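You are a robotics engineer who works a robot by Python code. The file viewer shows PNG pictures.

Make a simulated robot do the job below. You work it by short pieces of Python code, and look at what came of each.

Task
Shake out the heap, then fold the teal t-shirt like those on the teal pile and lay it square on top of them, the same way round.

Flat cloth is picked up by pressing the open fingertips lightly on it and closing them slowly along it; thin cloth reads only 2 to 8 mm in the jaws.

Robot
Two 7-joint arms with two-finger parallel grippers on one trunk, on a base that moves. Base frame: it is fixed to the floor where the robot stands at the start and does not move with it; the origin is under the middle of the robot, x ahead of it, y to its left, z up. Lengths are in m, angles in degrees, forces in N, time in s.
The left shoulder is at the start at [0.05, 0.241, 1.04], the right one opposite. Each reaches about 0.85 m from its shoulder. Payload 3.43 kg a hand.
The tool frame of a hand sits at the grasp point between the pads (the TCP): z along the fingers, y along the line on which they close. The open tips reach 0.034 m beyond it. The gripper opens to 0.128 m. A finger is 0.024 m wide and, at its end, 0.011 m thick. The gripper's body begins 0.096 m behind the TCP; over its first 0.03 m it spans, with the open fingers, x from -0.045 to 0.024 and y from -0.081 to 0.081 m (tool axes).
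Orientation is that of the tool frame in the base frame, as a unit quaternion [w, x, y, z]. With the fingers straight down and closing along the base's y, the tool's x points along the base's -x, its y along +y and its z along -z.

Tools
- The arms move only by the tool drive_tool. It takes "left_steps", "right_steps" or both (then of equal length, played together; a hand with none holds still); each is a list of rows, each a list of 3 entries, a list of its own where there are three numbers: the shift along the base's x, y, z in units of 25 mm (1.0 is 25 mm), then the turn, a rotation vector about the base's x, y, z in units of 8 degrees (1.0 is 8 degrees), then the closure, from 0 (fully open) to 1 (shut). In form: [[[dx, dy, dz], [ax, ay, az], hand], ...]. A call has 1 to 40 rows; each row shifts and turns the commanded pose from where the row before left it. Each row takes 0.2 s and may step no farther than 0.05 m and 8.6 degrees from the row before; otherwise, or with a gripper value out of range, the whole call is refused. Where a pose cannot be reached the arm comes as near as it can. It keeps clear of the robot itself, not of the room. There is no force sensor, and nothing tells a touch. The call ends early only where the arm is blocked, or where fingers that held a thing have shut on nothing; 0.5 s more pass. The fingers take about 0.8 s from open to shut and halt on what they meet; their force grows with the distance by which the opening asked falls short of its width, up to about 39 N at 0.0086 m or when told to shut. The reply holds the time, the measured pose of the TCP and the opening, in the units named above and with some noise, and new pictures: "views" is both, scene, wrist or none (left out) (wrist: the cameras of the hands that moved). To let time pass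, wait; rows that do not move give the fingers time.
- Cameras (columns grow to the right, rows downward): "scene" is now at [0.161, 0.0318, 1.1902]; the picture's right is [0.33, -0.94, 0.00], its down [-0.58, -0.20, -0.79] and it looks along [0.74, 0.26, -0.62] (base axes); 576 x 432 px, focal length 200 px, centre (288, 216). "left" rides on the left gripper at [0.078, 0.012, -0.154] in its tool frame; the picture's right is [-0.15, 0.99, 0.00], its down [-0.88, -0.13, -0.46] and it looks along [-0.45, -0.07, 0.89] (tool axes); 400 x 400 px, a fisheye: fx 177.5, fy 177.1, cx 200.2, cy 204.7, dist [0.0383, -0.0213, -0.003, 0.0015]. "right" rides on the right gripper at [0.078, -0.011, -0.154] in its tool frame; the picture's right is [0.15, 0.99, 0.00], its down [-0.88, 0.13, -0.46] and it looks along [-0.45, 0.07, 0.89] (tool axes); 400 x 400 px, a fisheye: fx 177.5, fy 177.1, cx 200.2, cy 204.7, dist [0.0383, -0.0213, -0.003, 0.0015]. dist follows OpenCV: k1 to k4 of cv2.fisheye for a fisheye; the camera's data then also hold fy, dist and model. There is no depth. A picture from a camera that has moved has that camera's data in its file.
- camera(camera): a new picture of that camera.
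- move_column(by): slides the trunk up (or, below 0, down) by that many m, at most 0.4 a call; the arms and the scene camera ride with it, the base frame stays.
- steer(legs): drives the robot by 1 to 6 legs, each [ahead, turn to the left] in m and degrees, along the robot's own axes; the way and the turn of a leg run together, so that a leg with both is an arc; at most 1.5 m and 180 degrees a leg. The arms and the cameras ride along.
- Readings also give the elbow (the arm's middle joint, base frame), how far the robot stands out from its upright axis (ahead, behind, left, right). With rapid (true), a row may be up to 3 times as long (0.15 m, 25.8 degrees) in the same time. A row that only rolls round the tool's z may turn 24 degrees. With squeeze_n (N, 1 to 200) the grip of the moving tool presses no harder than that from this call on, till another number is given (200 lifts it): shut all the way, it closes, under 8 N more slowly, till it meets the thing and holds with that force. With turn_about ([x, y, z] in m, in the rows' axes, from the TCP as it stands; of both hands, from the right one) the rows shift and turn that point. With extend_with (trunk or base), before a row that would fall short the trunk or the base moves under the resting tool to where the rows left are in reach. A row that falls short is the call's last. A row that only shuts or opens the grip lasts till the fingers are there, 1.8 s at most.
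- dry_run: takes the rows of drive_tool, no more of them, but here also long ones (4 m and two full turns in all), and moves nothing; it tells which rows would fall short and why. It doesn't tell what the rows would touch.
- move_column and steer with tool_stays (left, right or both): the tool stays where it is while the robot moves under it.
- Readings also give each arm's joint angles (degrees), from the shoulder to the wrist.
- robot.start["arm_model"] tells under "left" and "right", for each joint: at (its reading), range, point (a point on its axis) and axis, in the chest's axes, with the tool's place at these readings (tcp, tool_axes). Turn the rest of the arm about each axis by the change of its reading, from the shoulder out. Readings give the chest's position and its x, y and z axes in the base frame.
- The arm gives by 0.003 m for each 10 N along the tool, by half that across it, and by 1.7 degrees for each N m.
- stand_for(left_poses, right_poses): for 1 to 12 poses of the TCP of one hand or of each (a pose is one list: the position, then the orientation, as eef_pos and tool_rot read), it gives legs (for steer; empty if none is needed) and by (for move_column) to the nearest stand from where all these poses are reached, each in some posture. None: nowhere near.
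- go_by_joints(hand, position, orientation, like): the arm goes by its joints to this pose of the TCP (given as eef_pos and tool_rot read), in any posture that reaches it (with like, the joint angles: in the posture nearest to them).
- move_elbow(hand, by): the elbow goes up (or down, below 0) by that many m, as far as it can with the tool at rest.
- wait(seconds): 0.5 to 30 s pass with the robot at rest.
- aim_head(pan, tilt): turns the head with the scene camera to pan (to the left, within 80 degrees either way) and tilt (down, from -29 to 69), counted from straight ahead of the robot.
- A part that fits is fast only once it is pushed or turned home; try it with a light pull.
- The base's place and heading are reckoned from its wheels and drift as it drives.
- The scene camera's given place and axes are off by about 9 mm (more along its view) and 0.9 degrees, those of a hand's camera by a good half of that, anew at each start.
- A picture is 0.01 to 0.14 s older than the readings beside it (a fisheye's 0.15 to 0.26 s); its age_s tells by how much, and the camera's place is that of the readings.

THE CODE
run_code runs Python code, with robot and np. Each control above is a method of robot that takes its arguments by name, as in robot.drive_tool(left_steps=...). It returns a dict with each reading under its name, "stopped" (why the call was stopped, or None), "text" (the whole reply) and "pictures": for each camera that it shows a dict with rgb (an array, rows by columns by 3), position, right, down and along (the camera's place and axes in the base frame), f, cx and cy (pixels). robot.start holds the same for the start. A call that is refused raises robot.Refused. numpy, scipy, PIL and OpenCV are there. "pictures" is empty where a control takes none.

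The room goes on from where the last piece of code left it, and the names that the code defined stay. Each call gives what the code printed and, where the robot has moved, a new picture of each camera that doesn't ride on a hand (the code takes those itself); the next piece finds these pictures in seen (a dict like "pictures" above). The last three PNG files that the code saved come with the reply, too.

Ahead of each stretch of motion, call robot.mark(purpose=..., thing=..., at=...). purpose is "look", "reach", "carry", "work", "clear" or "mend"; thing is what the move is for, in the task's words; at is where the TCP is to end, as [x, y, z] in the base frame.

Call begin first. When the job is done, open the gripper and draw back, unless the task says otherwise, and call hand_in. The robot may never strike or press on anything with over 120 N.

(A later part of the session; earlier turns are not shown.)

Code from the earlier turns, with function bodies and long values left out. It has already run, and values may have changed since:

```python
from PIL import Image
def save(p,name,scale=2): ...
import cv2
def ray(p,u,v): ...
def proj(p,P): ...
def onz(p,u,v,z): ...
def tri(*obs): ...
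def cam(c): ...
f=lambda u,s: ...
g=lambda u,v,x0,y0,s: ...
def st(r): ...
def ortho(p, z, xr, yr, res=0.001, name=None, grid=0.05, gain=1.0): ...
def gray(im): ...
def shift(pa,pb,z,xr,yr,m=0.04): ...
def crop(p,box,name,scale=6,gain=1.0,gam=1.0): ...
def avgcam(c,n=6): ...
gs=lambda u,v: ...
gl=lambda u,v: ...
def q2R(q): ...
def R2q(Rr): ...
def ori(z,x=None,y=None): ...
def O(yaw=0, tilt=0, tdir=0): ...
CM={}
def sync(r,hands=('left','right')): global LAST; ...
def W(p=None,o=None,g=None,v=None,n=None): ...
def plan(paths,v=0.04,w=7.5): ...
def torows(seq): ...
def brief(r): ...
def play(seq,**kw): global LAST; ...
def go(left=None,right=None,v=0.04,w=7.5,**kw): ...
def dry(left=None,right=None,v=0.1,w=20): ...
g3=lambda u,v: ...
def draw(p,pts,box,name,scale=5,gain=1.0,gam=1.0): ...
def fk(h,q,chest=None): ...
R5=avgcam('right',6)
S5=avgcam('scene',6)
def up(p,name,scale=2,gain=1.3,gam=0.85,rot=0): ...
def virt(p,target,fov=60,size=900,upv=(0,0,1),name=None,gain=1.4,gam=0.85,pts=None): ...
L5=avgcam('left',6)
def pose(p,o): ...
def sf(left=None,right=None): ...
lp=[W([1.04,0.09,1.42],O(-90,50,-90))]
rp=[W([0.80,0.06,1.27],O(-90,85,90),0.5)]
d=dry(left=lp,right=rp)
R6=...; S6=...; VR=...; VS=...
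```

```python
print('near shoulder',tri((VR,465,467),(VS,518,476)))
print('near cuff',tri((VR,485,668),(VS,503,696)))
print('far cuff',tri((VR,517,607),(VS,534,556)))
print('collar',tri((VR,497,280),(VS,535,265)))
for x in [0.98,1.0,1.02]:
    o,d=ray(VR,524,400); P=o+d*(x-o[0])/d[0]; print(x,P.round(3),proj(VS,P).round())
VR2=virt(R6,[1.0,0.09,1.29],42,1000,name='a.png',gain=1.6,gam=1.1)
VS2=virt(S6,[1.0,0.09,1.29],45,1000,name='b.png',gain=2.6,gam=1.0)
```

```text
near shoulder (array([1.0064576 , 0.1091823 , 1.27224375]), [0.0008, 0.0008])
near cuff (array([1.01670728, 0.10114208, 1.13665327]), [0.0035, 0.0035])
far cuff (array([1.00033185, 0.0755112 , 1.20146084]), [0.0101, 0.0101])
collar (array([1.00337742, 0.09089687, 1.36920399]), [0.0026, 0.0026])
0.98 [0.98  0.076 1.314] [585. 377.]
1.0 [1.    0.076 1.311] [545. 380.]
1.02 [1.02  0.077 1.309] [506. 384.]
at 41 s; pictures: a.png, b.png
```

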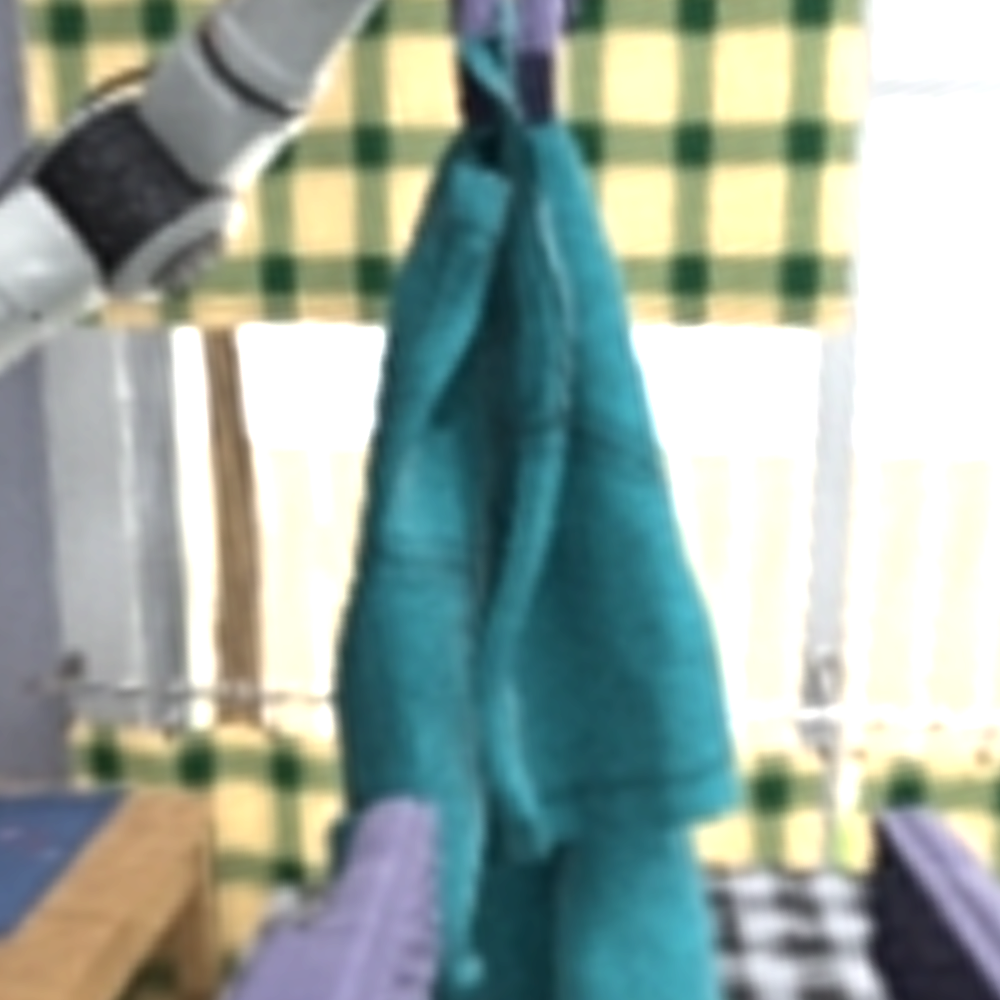

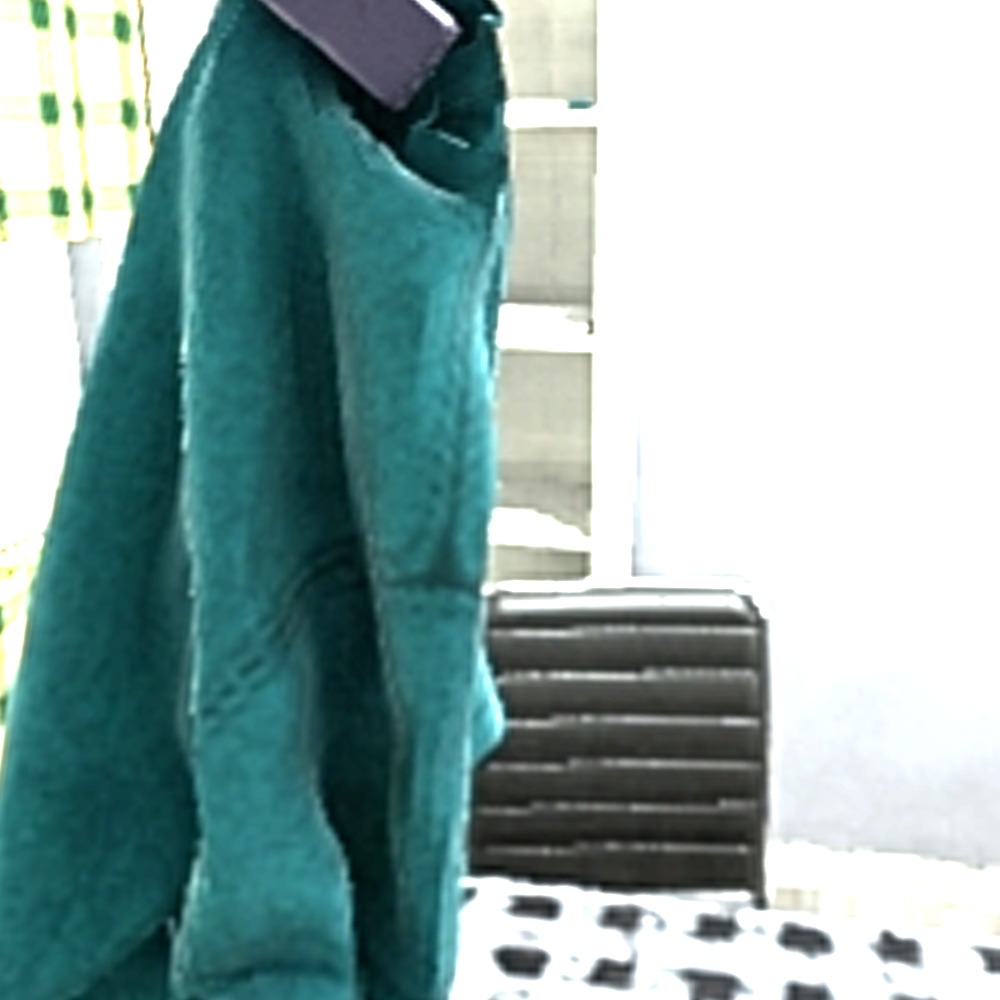

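```python
robot.mark(purpose="reach",thing="shoulder of the teal t-shirt",at=[1.0,0.076,1.31])
r=go(right=[W([0.935,0.076,1.315],O(-90,85,90),0.74)],v=0.03)
R7=avgcam('right',6);S7=avgcam('scene',4)
VR3=virt(R7,[1.0,0.08,1.31],55,1000,name='a.png',gain=1.6,gam=1.1)
VR2=virt(R6,[1.0,0.09,1.29],42,1000,name='b.png',gain=1.6,gam=1.1)
```

```text
left [1.0407, 0.0905, 1.4209] err [0.0007 0.0005 0.0009] 0.3 grip 0.0036 J [126.4, 35.7, -82.1, 59.3, 144.2, -95.2, -41.0] elb [1.329, 0.292, 1.378]
right [0.9357, 0.0773, 1.3151] err [0.0007 0.0013 0.0001] 0.3 grip 0.0328 J [106.5, 40.0, -92.8, 88.6, -3.4, 45.0, -73.1] elb [0.497, 0.293, 1.29]
t 42.3 stopped None chest [0.9325, 0.5673, 1.2196] [0.9318, 0.57, -92.1] {"right joints allow a turn about the tool's z of": [280.0, -130.0]}
at 43 s; pictures: scene, a.png, b.png
```

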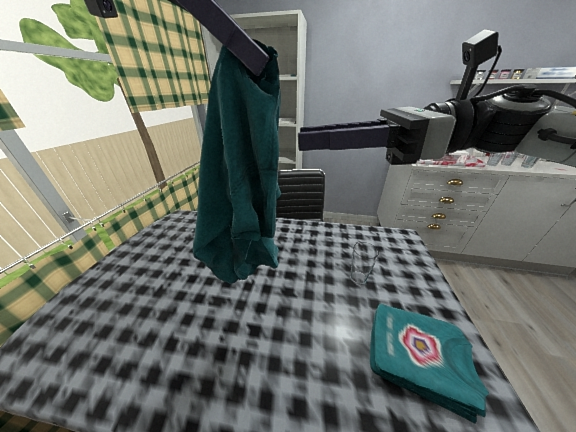

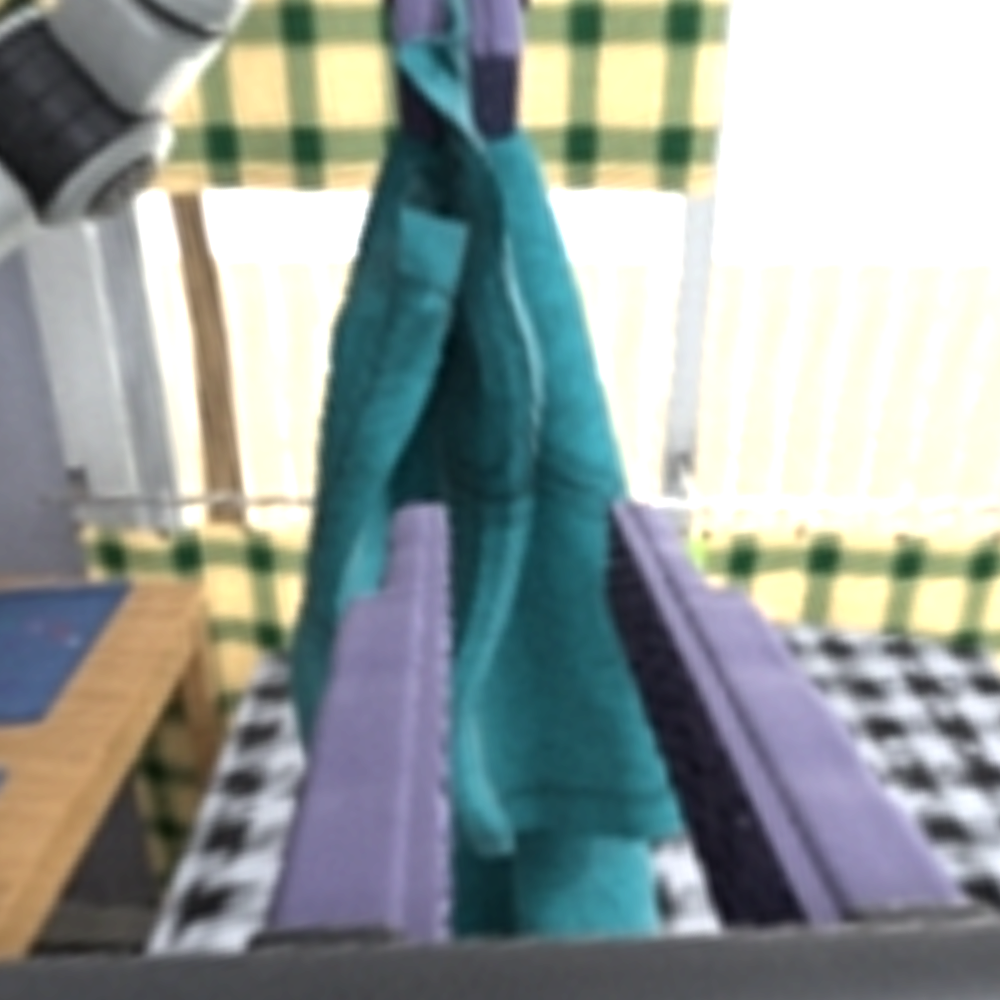

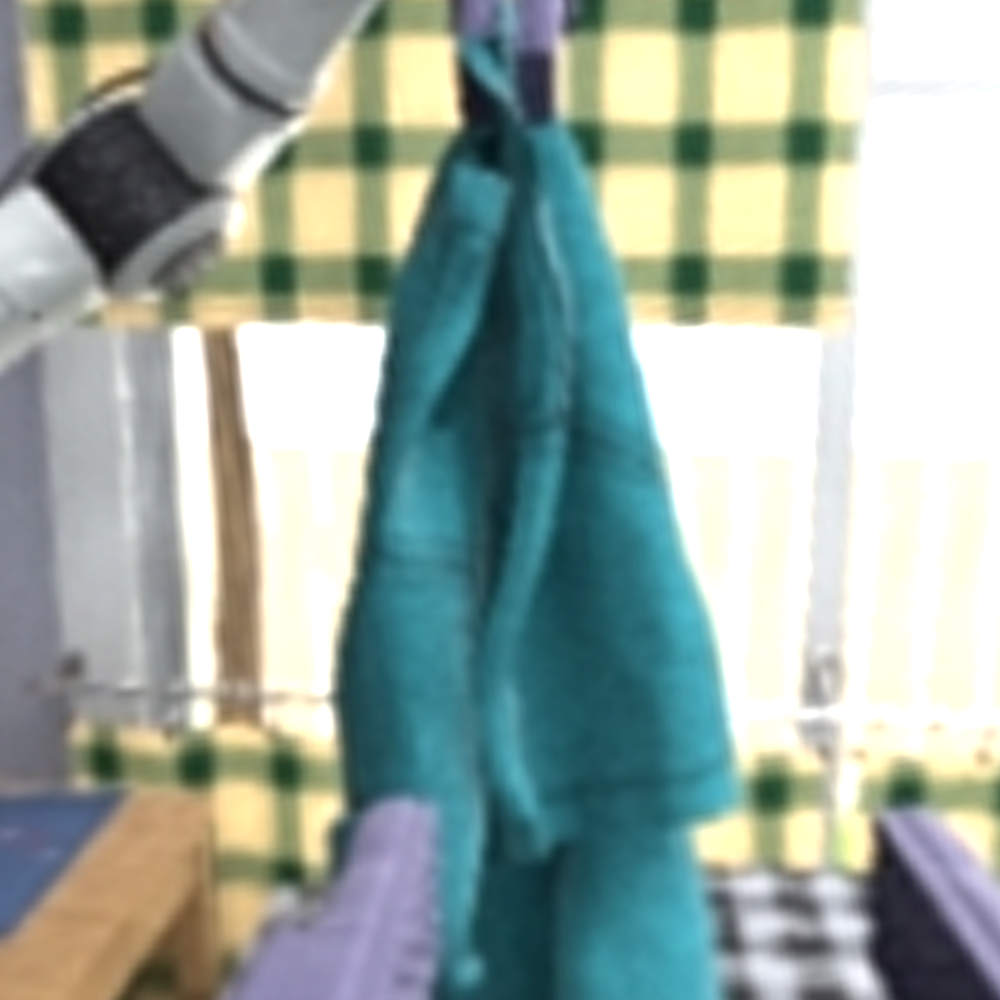

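```python
print('seam',tri((VR3,515,497),(VR2,552,424)))
print('collar tip near',tri((VR3,467,222),(VR2,510,180)))
print('cuff',tri((VR3,508,852),(VR2,545,853)))
print('cuff2',tri((VR3,680,832),(VR2,738,805)))
print('finger',tri((VR3,518,135),(VR2,552,120)), CM['left'][0]+CM['left'][1].apply([0.012,0.011,0.034]),CM['left'][0]+CM['left'][1].apply([0.012,-0.011,0.034]))
```

```text
seam (array([0.99978105, 0.07624614, 1.31086017]), [0.0002, 0.0002])
collar tip near (array([1.00213678, 0.08724361, 1.37444157]), [0.0003, 0.0003])
cuff (array([1.02385487, 0.07690497, 1.17514605]), [0.0004, 0.0004])
cuff2 (array([1.00519182, 0.02439345, 1.19992936]), [0.0024, 0.0024])
finger (array([1.01535486, 0.07612859, 1.39078327]), [0.0008, 0.0008]) [1.02166794 0.079      1.38895269] [1.02166794 0.101      1.38895269]
at 43 s; pictures: none, as the robot has not moved
```

```python
r=go(right=[W([0.997,0.0755,1.315],v=0.02),W(g=1.0,n=3),W(n=3)])
R8=avgcam('right',3)
virt(R8,[1.02,0.08,1.31],70,900,name='a.png',gain=1.6,gam=1.1);
```

```text
left [1.0408, 0.0904, 1.4208] err [0.0008 0.0004 0.0008] 0.3 grip 0.0036 J [126.3, 35.8, -82.1, 59.4, 144.2, -95.2, -41.0] elb [1.329, 0.292, 1.378]
right [0.9976, 0.0764, 1.3155] err [0.0006 0.0009 0.0005] 0.3 grip 0.0028 J [107.2, 31.5, -93.7, 86.7, -2.0, 38.5, -73.4] elb [0.535, 0.269, 1.3]
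t 51.0 stopped None chest [0.9325, 0.5673, 1.2201] [0.9318, 0.57, -92.1] {"right joints allow a turn about the tool's z of": [280.0, -130.0]}
at 51 s; pictures: scene, a.png
```

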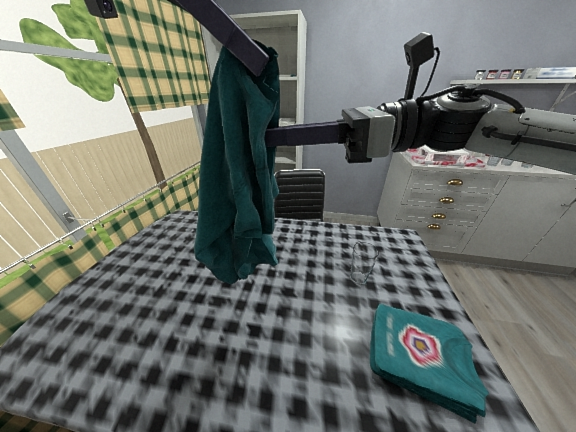

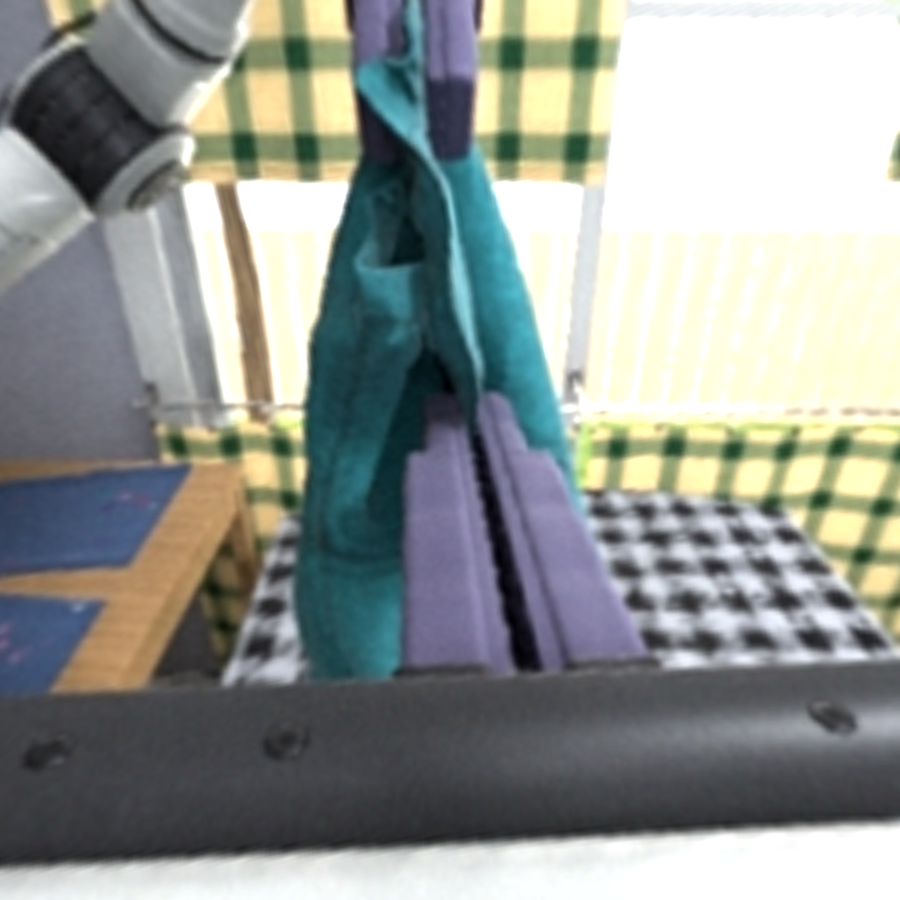

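```python
lp=[W(),W(g=0.65,n=3),W([1.13,0.09,1.45],v=0.04),W([1.22,0.09,1.20],O(-90,65,-90),0.7)]
rp=[W([0.94,0.08,1.41],O(-90,40,90),v=0.03),W(),W([0.94,0.08,1.41]),W([0.97,0.09,1.41],O(-90,25,90))]
d=dry(left=lp,right=rp)
if 'every row' in d['text']:
    robot.mark(purpose="reach",thing="other shoulder of the teal t-shirt",at=[1.22,0.09,1.20])
    r=go(left=lp,right=rp,w=7)
    robot.wait(seconds=1.0)
    R9=avgcam('right',3);S9=avgcam('scene',6);L9=avgcam('left',6)
    VL=virt(L9,[1.0,0.09,1.17],75,1000,name='a.png')
    VS=virt(S9,[1.0,0.09,1.17],75,1000,name='b.png',gain=1.9)
    up(R9,'c.png',2)
```

```text
right hand would fall short: row 13 (row 13: the arm is stretched; short by 0.009 m and 4.0 degrees; no clear posture reaches the last pose from here; it does with the base 0.1 m ahead and 0.0 to the left; it does with the tool turned by [-10.0, -11.0, -4.0] degrees about the base axes; with extend_with the robot looks for a place from which the rows are in reach)
at 51 s; pictures: scene
```

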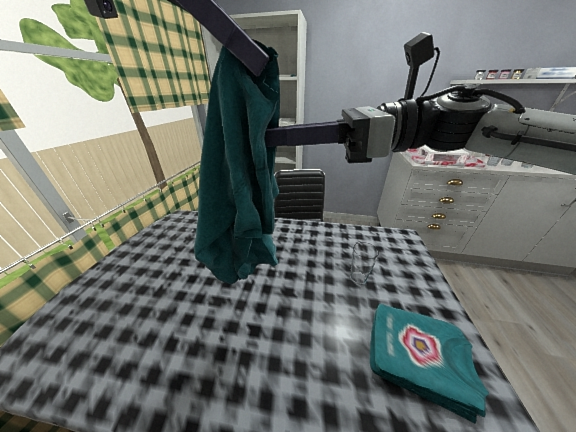

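```python
lp=[W(),W(g=0.65,n=3),W([1.13,0.09,1.45],v=0.04),W([1.21,0.12,1.17],O(-90,65,-90),0.7)]
rp=[W([0.94,0.08,1.40],O(-90,45,90),v=0.03),W(),W([0.94,0.08,1.40]),W([0.95,0.12,1.37],O(-90,28,90))]
d=dry(left=lp,right=rp)
if 'every row' in d['text']:
    robot.mark(purpose="reach",thing="other shoulder of the teal t-shirt",at=[1.21,0.12,1.17])
    r=go(left=lp,right=rp,w=7)
    robot.wait(seconds=1.0)
    R9=avgcam('right',3);S9=avgcam('scene',6);L9=avgcam('left',6)
    VL=virt(L9,[1.0,0.12,1.14],75,1000,name='a.png')
    VS=virt(S9,[1.0,0.12,1.14],75,1000,name='b.png',gain=1.9)
    up(R9,'c.png',2)
```

```text
every row is in reach
left [1.2102, 0.1208, 1.1707] err [0.0002 0.0008 0.0007] 0.5 grip 0.0386 J [93.7, 78.1, -85.3, 88.2, 153.7, -82.7, -77.5] elb [1.468, 0.415, 1.227]
right [0.9495, 0.1216, 1.37] err [-0.0005  0.0016  0.    ] 0.2 grip 0.0028 J [142.7, 7.4, -113.3, 54.2, -19.5, 90.3, -43.7] elb [0.6609, 0.333, 1.461]
t 55.7 stopped None chest [0.9323, 0.5673, 1.2196] [0.9318, 0.57, -92.1] {"left joints allow a turn about the tool's z of": [100.0, -250.0], "right joints allow a turn about the tool's z of": [230.0, -140.0]}
at 58 s; pictures: scene, a.png, b.png, c.png
```

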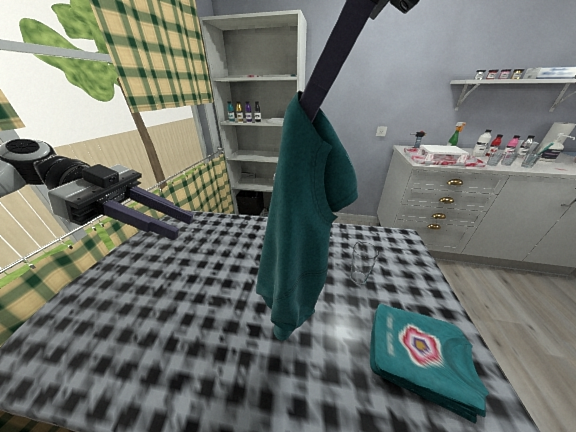

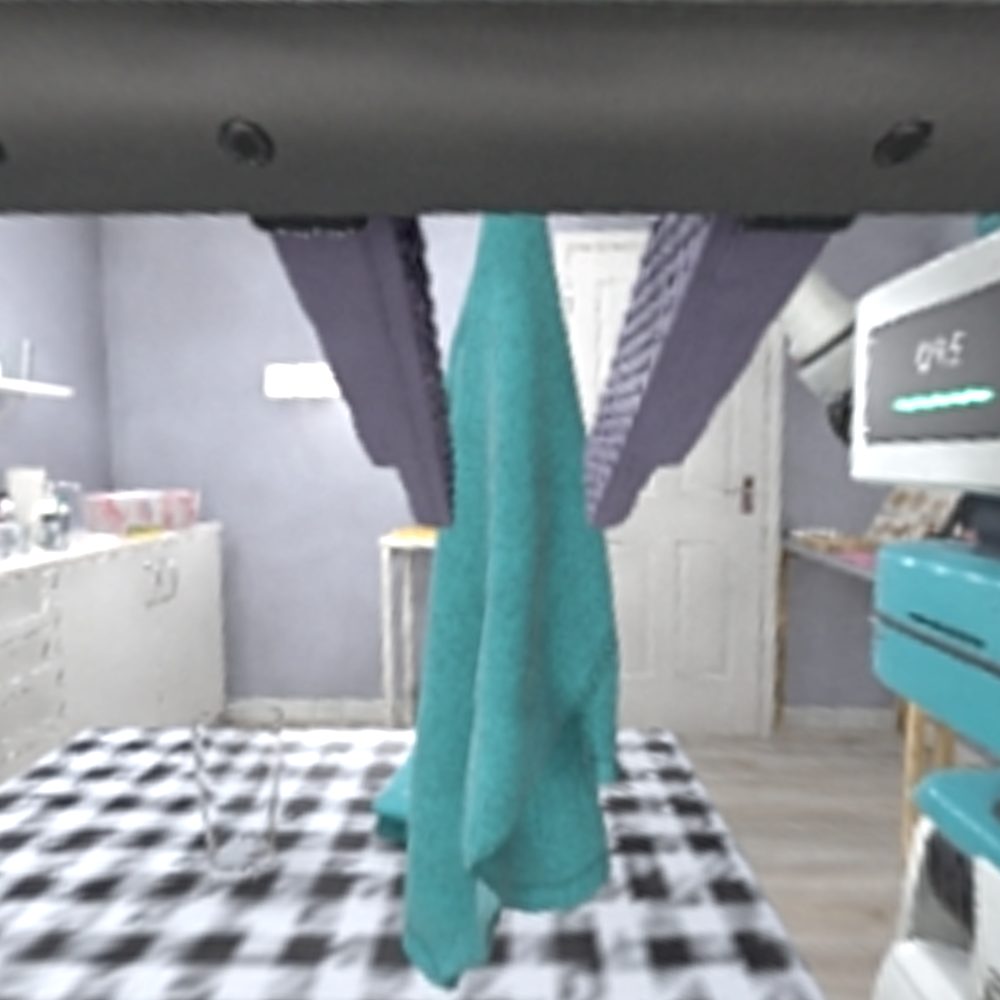

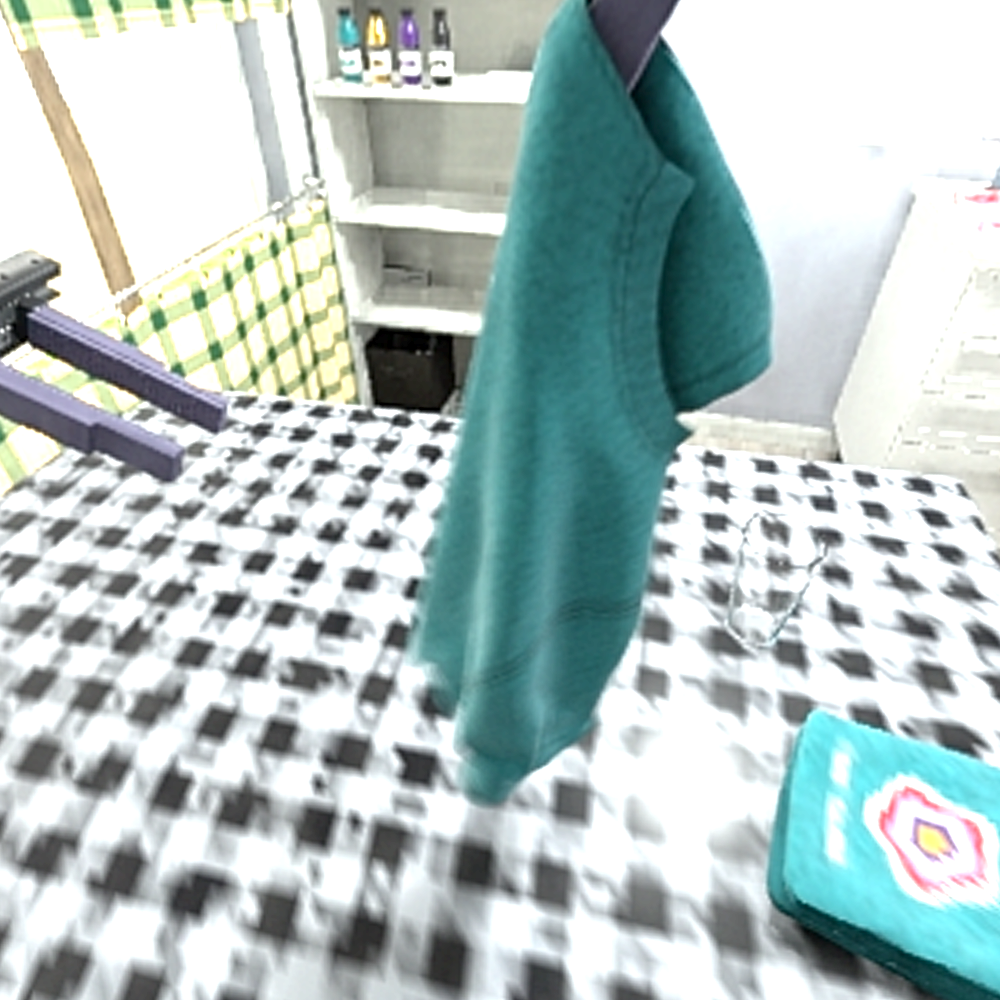

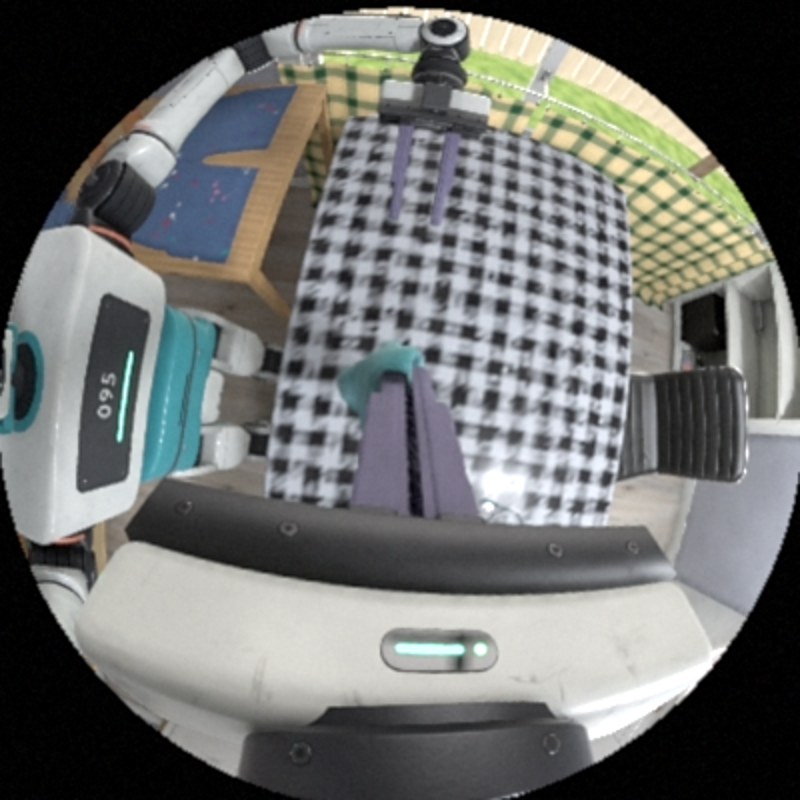

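```python
rp=[W([0.96,0.13,1.355],O(-170,20,75)),W([0.97,0.14,1.345],O(-255,12,60))]
d=dry(right=rp)
if 'every row' in d['text']:
    r=go(right=rp,w=8)
    robot.wait(seconds=2.0)
    R9=avgcam('right',2);S9=avgcam('scene',3);L9=avgcam('left',3)
    VL=virt(L9,[1.0,0.14,1.12],65,1000,name='a.png')
    VS=virt(S9,[1.0,0.14,1.12],70,1000,name='b.png',gain=1.9)
```

```text
every row is in reach
left [1.2103, 0.1206, 1.1713] err [0.0003 0.0006 0.0013] 0.5 grip 0.0386 J [93.9, 78.0, -85.2, 88.2, 153.5, -82.8, -77.3] elb [1.468, 0.414, 1.227]
right [0.9699, 0.1418, 1.345] err [-0.0001  0.0018  0.    ] 0.1 grip 0.0028 J [151.1, -4.1, -122.1, 55.1, -20.2, 92.5, 122.6] elb [0.723, 0.367, 1.484]
t 62.6 stopped None chest [0.9325, 0.5673, 1.2197] [0.9318, 0.57, -92.1] {"right joints allow a turn about the tool's z of": [60.0, -310.0]}
at 65 s; pictures: scene, a.png, b.png
```

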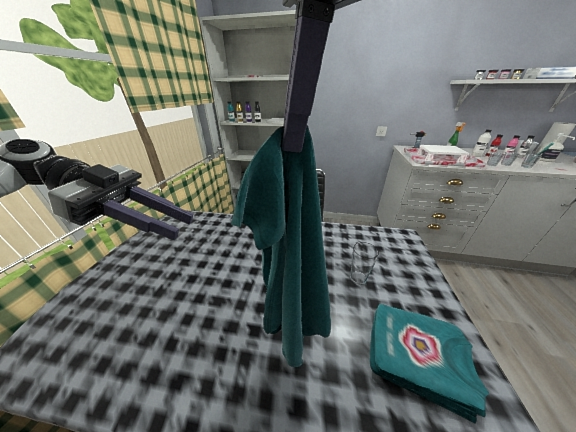

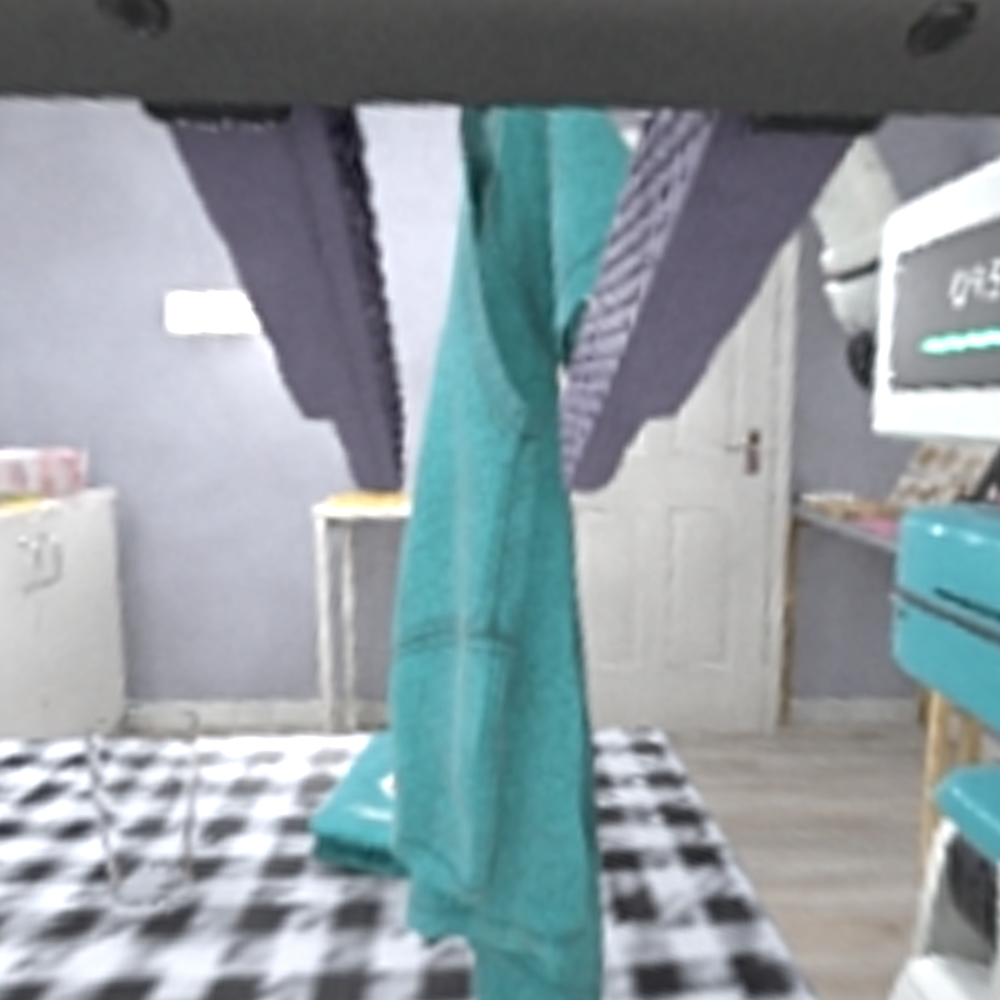

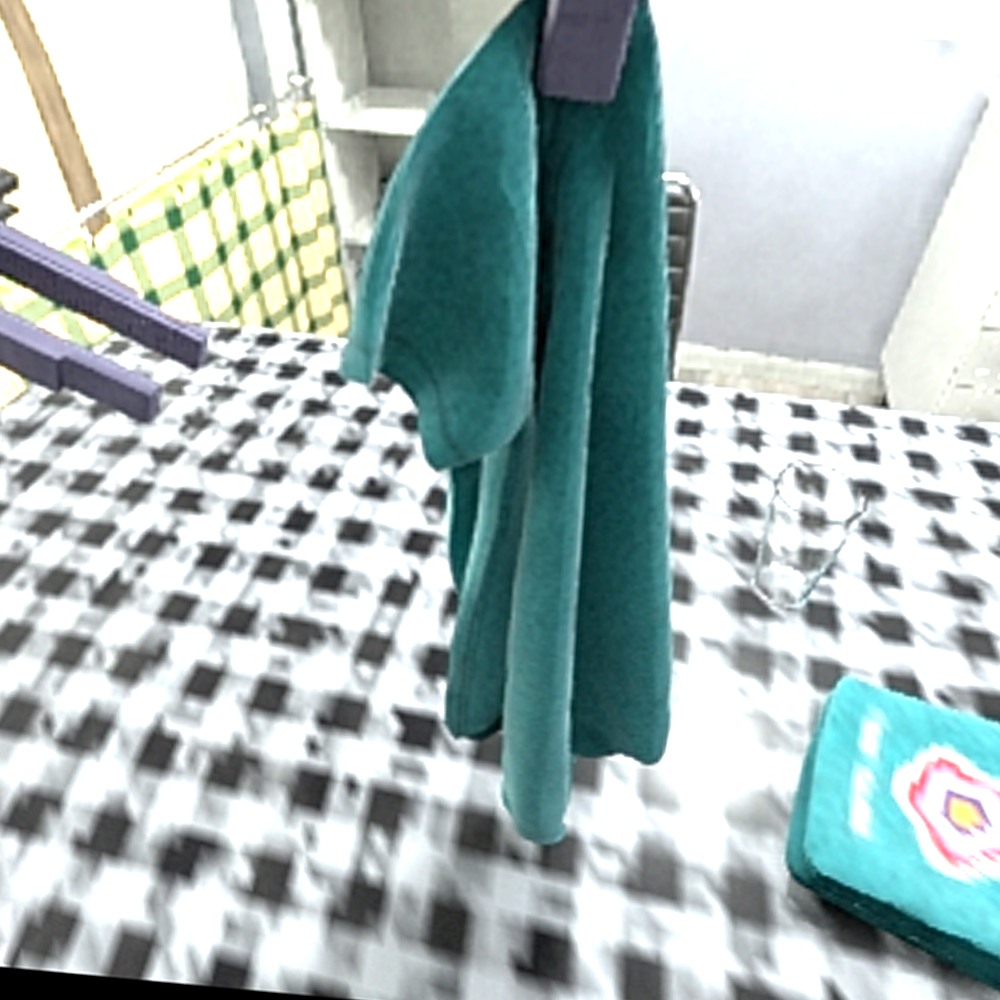

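```python
La=avgcam('left',4); Lb=avgcam('left',4)
print('sway',np.abs(La['rgb'].astype(int)-Lb['rgb']).max(), np.abs(La['rgb'].astype(int)-L9['rgb']).max())
for x in [0.99,1.01,1.03]:
    o,d=ray(VL,515,640); P=o+d*(x-o[0])/d[0]; print(x,P.round(3),proj(VS,P).round())
lp=[W([1.125,0.19,1.105],O(-65,65,-65),0.7)]
d=dry(left=lp)
robot.mark(purpose="reach",thing="other shoulder of the teal t-shirt",at=[1.02,0.14,1.07])
r=go(left=lp,v=0.03)
Lc=avgcam('left',5); Sc=avgcam('scene',5); Rc=avgcam('right',3)
VA=virt(Lb,[1.01,0.14,1.08],45,900,name='a.png',gain=1.6,gam=1.3)
VB=virt(Lc,[1.01,0.14,1.08],55,900,name='b.png',gain=1.6,gam=1.3)
VC=virt(Sc,[1.01,0.14,1.08],45,900,name='c.png',gain=2.4,gam=1.0)
```

```text
sway 7 14
0.99 [0.99  0.149 1.046] [514. 605.]
1.01 [1.01  0.147 1.052] [481. 589.]
1.03 [1.03  0.145 1.058] [448. 574.]
every row is in reach
left [1.1253, 0.1907, 1.1065] err [0.0003 0.0007 0.0015] 0.5 grip 0.0386 J [85.0, 100.4, -88.4, 134.8, 136.6, -35.2, -56.0] elb [1.481, 0.533, 1.223]
right [0.9701, 0.1419, 1.3449] err [ 0.0001  0.0019 -0.0001] 0.1 grip 0.0028 J [151.1, -4.1, -122.1, 55.1, -20.2, 92.5, 122.4] elb [0.723, 0.367, 1.484]
t 66.9 stopped None chest [0.9325, 0.5673, 1.2197] [0.9318, 0.57, -92.1] {"left joints allow a turn about the tool's z of": [120.0, -250.0]}
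at 67 s; pictures: scene, a.png, b.png, c.png
```

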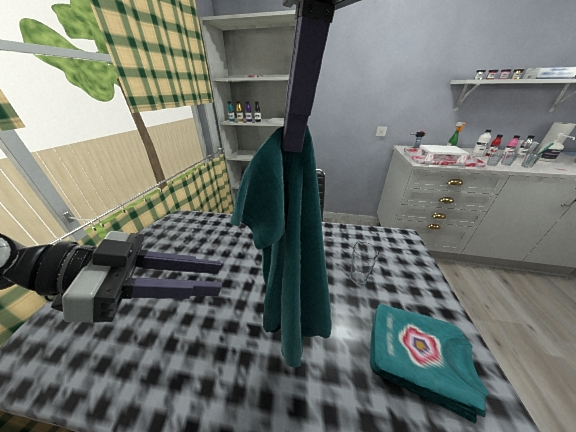

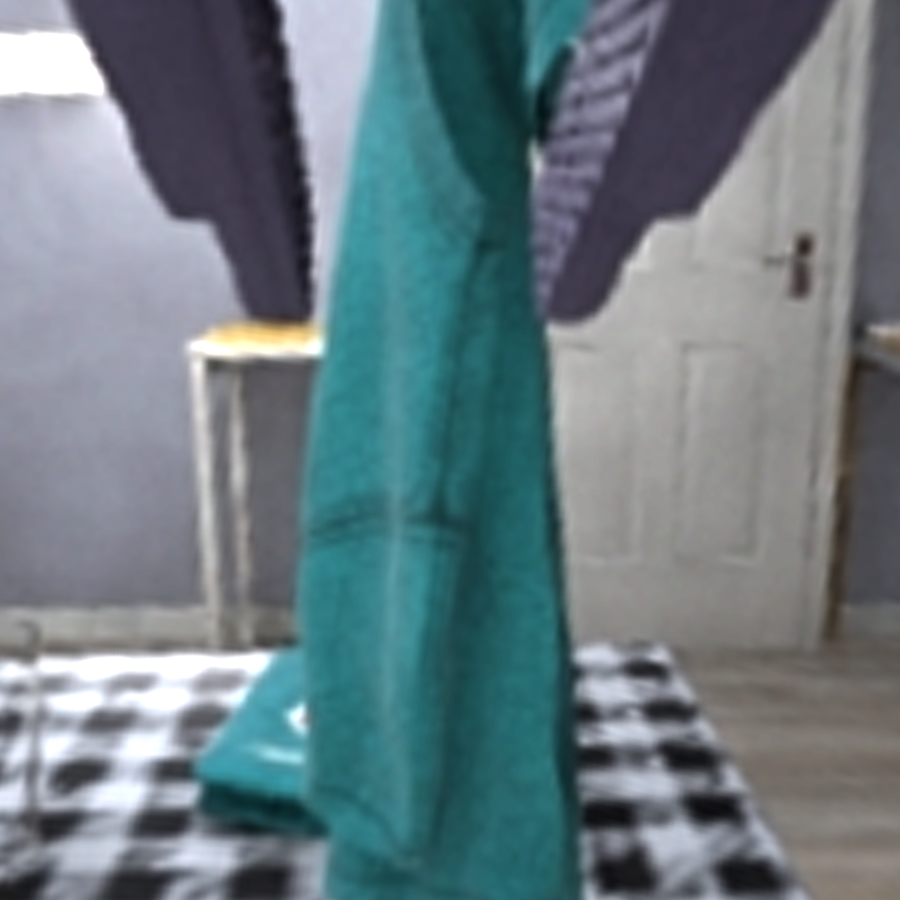

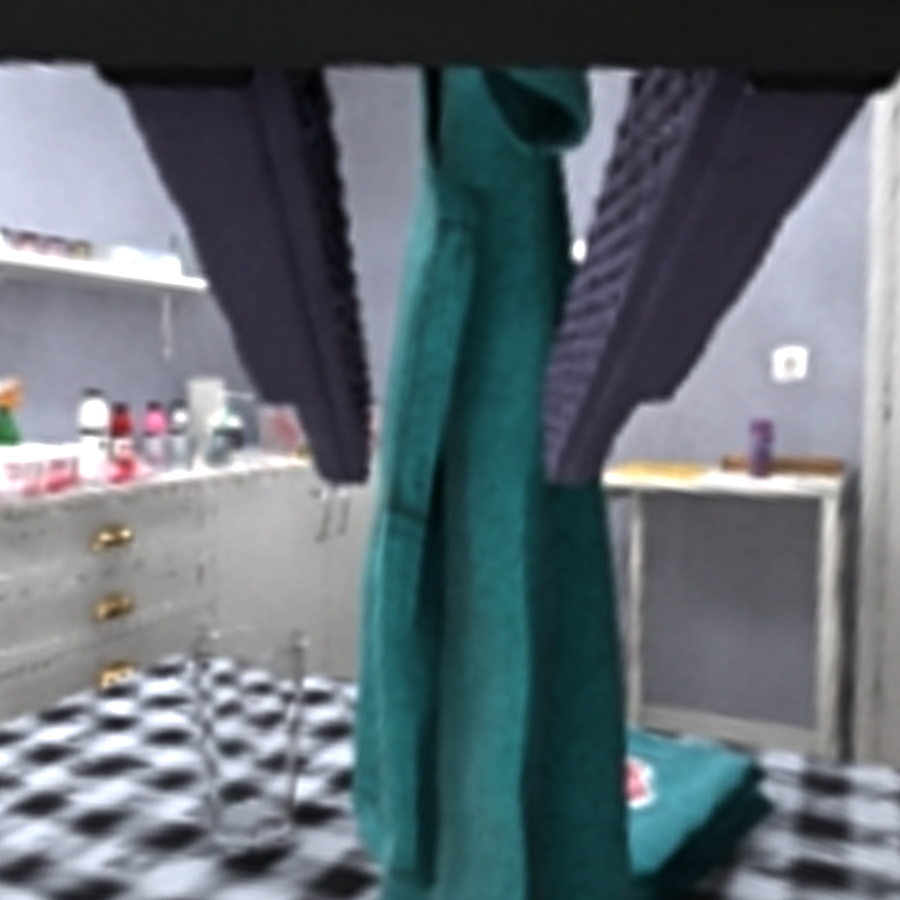

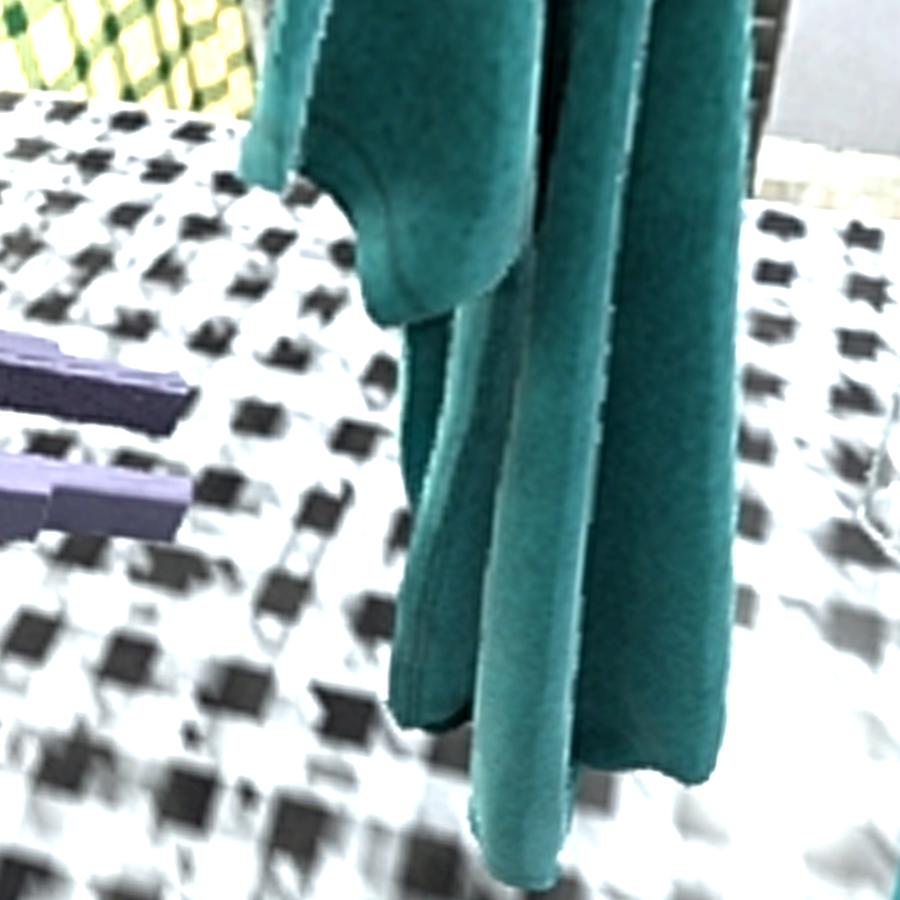

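```python
P1=tri((VA,443,522),(VB,394,503));print('seam',P1)
P2=tri((VA,462,535),(VB,424,521));print('edge',P2)
print('neck',tri((VA,478,240),(VB,442,225)))
print('cuff',tri((VA,412,862),(VB,400,885)))
for P in (P1[0],P2[0]): print(proj(VC,P))
# next layer silhouettes
for (u,v) in [(560,530),(305,530),(395,530)]:
    o,d=ray(VA,u,v); print('A',u,[ (o+d*(x-o[0])/d[0]).round(3) for x in (0.98,1.0,1.02)])
for (u,v) in [(372,520),(440,520),(530,520),(605,520)]:
    o,d=ray(VB,u,v); print('B',u,[ (o+d*(x-o[0])/d[0]).round(3) for x in (0.98,1.0,1.02)])
for (u,v) in [(400,440),(440,440),(510,440),(600,440)]:
    o,d=ray(VC,u,v); print('C',u,[ (o+d*(y-o[1])/d[1]).round(3) for y in (0.12,0.15,0.18)])
```

```text
seam (array([1.0451088 , 0.13495641, 1.06486726]), [0.0007, 0.0007])
edge (array([1.03786803, 0.14193167, 1.05826803]), [0.001, 0.001])
neck (array([1.03282409, 0.14677777, 1.1532739 ]), [0.0007, 0.0007])
cuff (array([1.02028857, 0.12478116, 0.92419089]), [0.0006, 0.0006])
[365.43360383 449.81254317]
[378.92786773 477.69691146]
A 560 [array([0.98 , 0.186, 1.04 ]), array([1.   , 0.182, 1.046]), array([1.02 , 0.178, 1.053])]
A 305 [array([0.98 , 0.087, 1.043]), array([1.   , 0.088, 1.049]), array([1.02 , 0.089, 1.055])]
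A 395 [array([0.98 , 0.121, 1.042]), array([1.   , 0.121, 1.048]), array([1.02 , 0.12 , 1.054])]
B 372 [array([0.98 , 0.094, 1.048]), array([1.   , 0.104, 1.052]), array([1.02 , 0.115, 1.055])]
B 440 [array([0.98 , 0.124, 1.05 ]), array([1.   , 0.132, 1.054]), array([1.02 , 0.14 , 1.057])]
B 530 [array([0.98 , 0.16 , 1.052]), array([1.   , 0.166, 1.056]), array([1.02 , 0.172, 1.059])]
B 605 [array([0.98 , 0.188, 1.054]), array([1.   , 0.192, 1.057]), array([1.02 , 0.197, 1.06 ])]
C 400 [array([1.036, 0.12 , 1.057]), array([1.026, 0.15 , 1.092]), array([1.016, 0.18 , 1.126])]
C 440 [array([1.019, 0.12 , 1.062]), array([1.011, 0.15 , 1.096]), array([1.003, 0.18 , 1.13 ])]
C 510 [array([0.991, 0.12 , 1.069]), array([0.986, 0.15 , 1.103]), array([0.981, 0.18 , 1.136])]
C 600 [array([0.957, 0.12 , 1.079]), array([0.956, 0.15 , 1.111]), array([0.954, 0.18 , 1.143])]
at 67 s; pictures: none, as the robot has not moved
```

```python
r=go(left=[W([1.084,0.157,1.093],None,0.72)],v=0.025)
Ld=avgcam('left',4); Sd=avgcam('scene',4)
dirL=CM['left'][1].apply([0,0,1])
tcpL=np.array([1.043,0.138,1.072])
VD=virt(Ld,[1.03,0.135,1.07],55,900,name='a.png',gain=1.6,gam=1.3,pts=[('tip',tcpL+0.034*dirL),('seam',P1[0])])
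virt(Sd,[1.03,0.14,1.08],45,900,name='b.png',gain=2.4,gam=1.0,pts=[('tip',tcpL+0.034*dirL),('now',CM['left'][0]+0.034*dirL)]);
```

```text
left [1.0839, 0.1578, 1.094] err [-0.0001  0.0008  0.001 ] 0.6 grip 0.0356 J [82.1, 88.4, -87.7, 132.3, 124.9, -28.0, -44.2] elb [1.48, 0.469, 1.217]
right [0.9702, 0.1421, 1.3452] err [0.0002 0.0021 0.0002] 0.0 grip 0.0028 J [151.1, -4.1, -122.1, 55.1, -20.2, 92.5, 122.5] elb [0.723, 0.367, 1.484]
t 68.4 stopped None chest [0.9326, 0.5675, 1.2197] [0.9318, 0.5701, -92.1] {"left joints allow a turn about the tool's z of": [120.0, -210.0]}
at 69 s; pictures: scene, a.png, b.png
```

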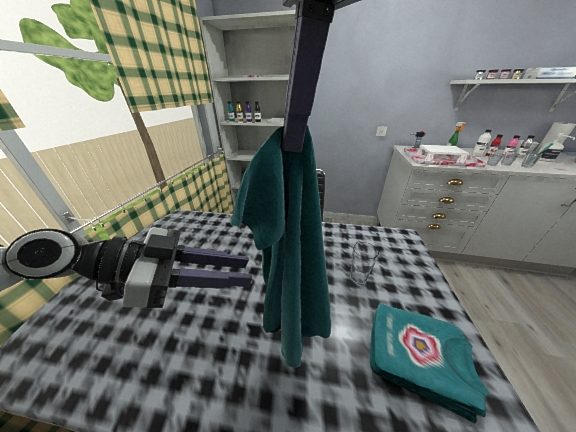

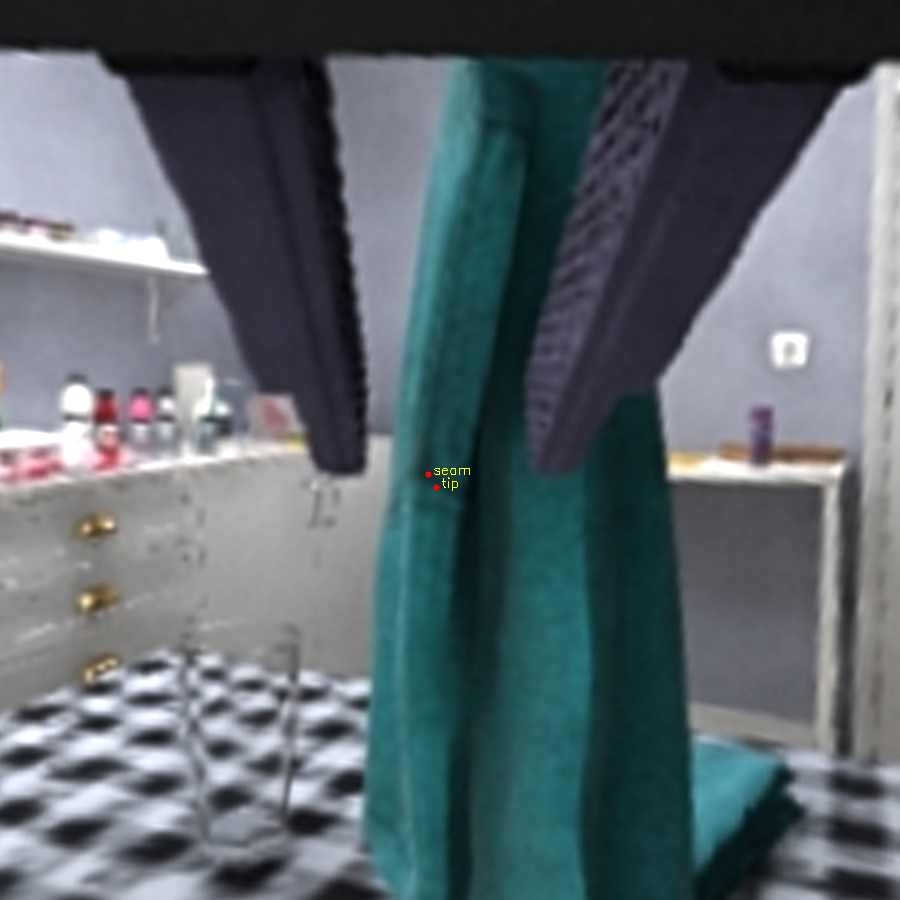

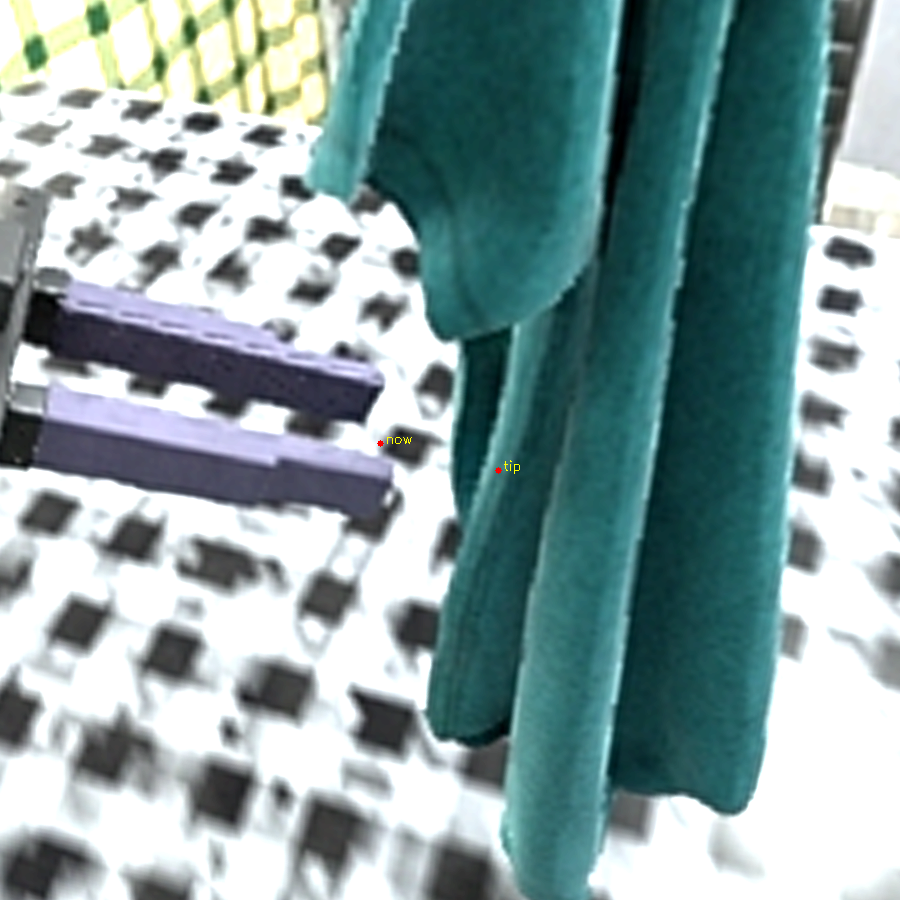

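```python
r=go(left=[W([1.035,0.134,1.070],v=0.018),W(g=1.0,n=3),W(n=3)])
Le=avgcam('left',3); Se=avgcam('scene',3)
virt(Le,[1.01,0.125,1.07],65,900,name='a.png',gain=1.8,gam=1.1)
virt(Se,[1.03,0.14,1.08],45,900,name='b.png',gain=2.4,gam=1.0);
```

```text
left [1.0354, 0.1344, 1.0709] err [0.0004 0.0004 0.0009] 0.6 grip 0.0031 J [85.6, 76.5, -95.8, 129.9, 107.8, -20.2, -28.1] elb [1.465, 0.406, 1.211]
right [0.97, 0.1418, 1.345] err [0.     0.0018 0.    ] 0.0 grip 0.0028 J [151.1, -4.1, -122.1, 55.2, -20.2, 92.4, 122.5] elb [0.723, 0.3669, 1.485]
t 76.6 stopped None chest [0.9325, 0.5673, 1.22] [0.9318, 0.57, -92.1] {"left joints allow a turn about the tool's z of": [140.0, -250.0]}
at 77 s; pictures: scene, a.png, b.png
```

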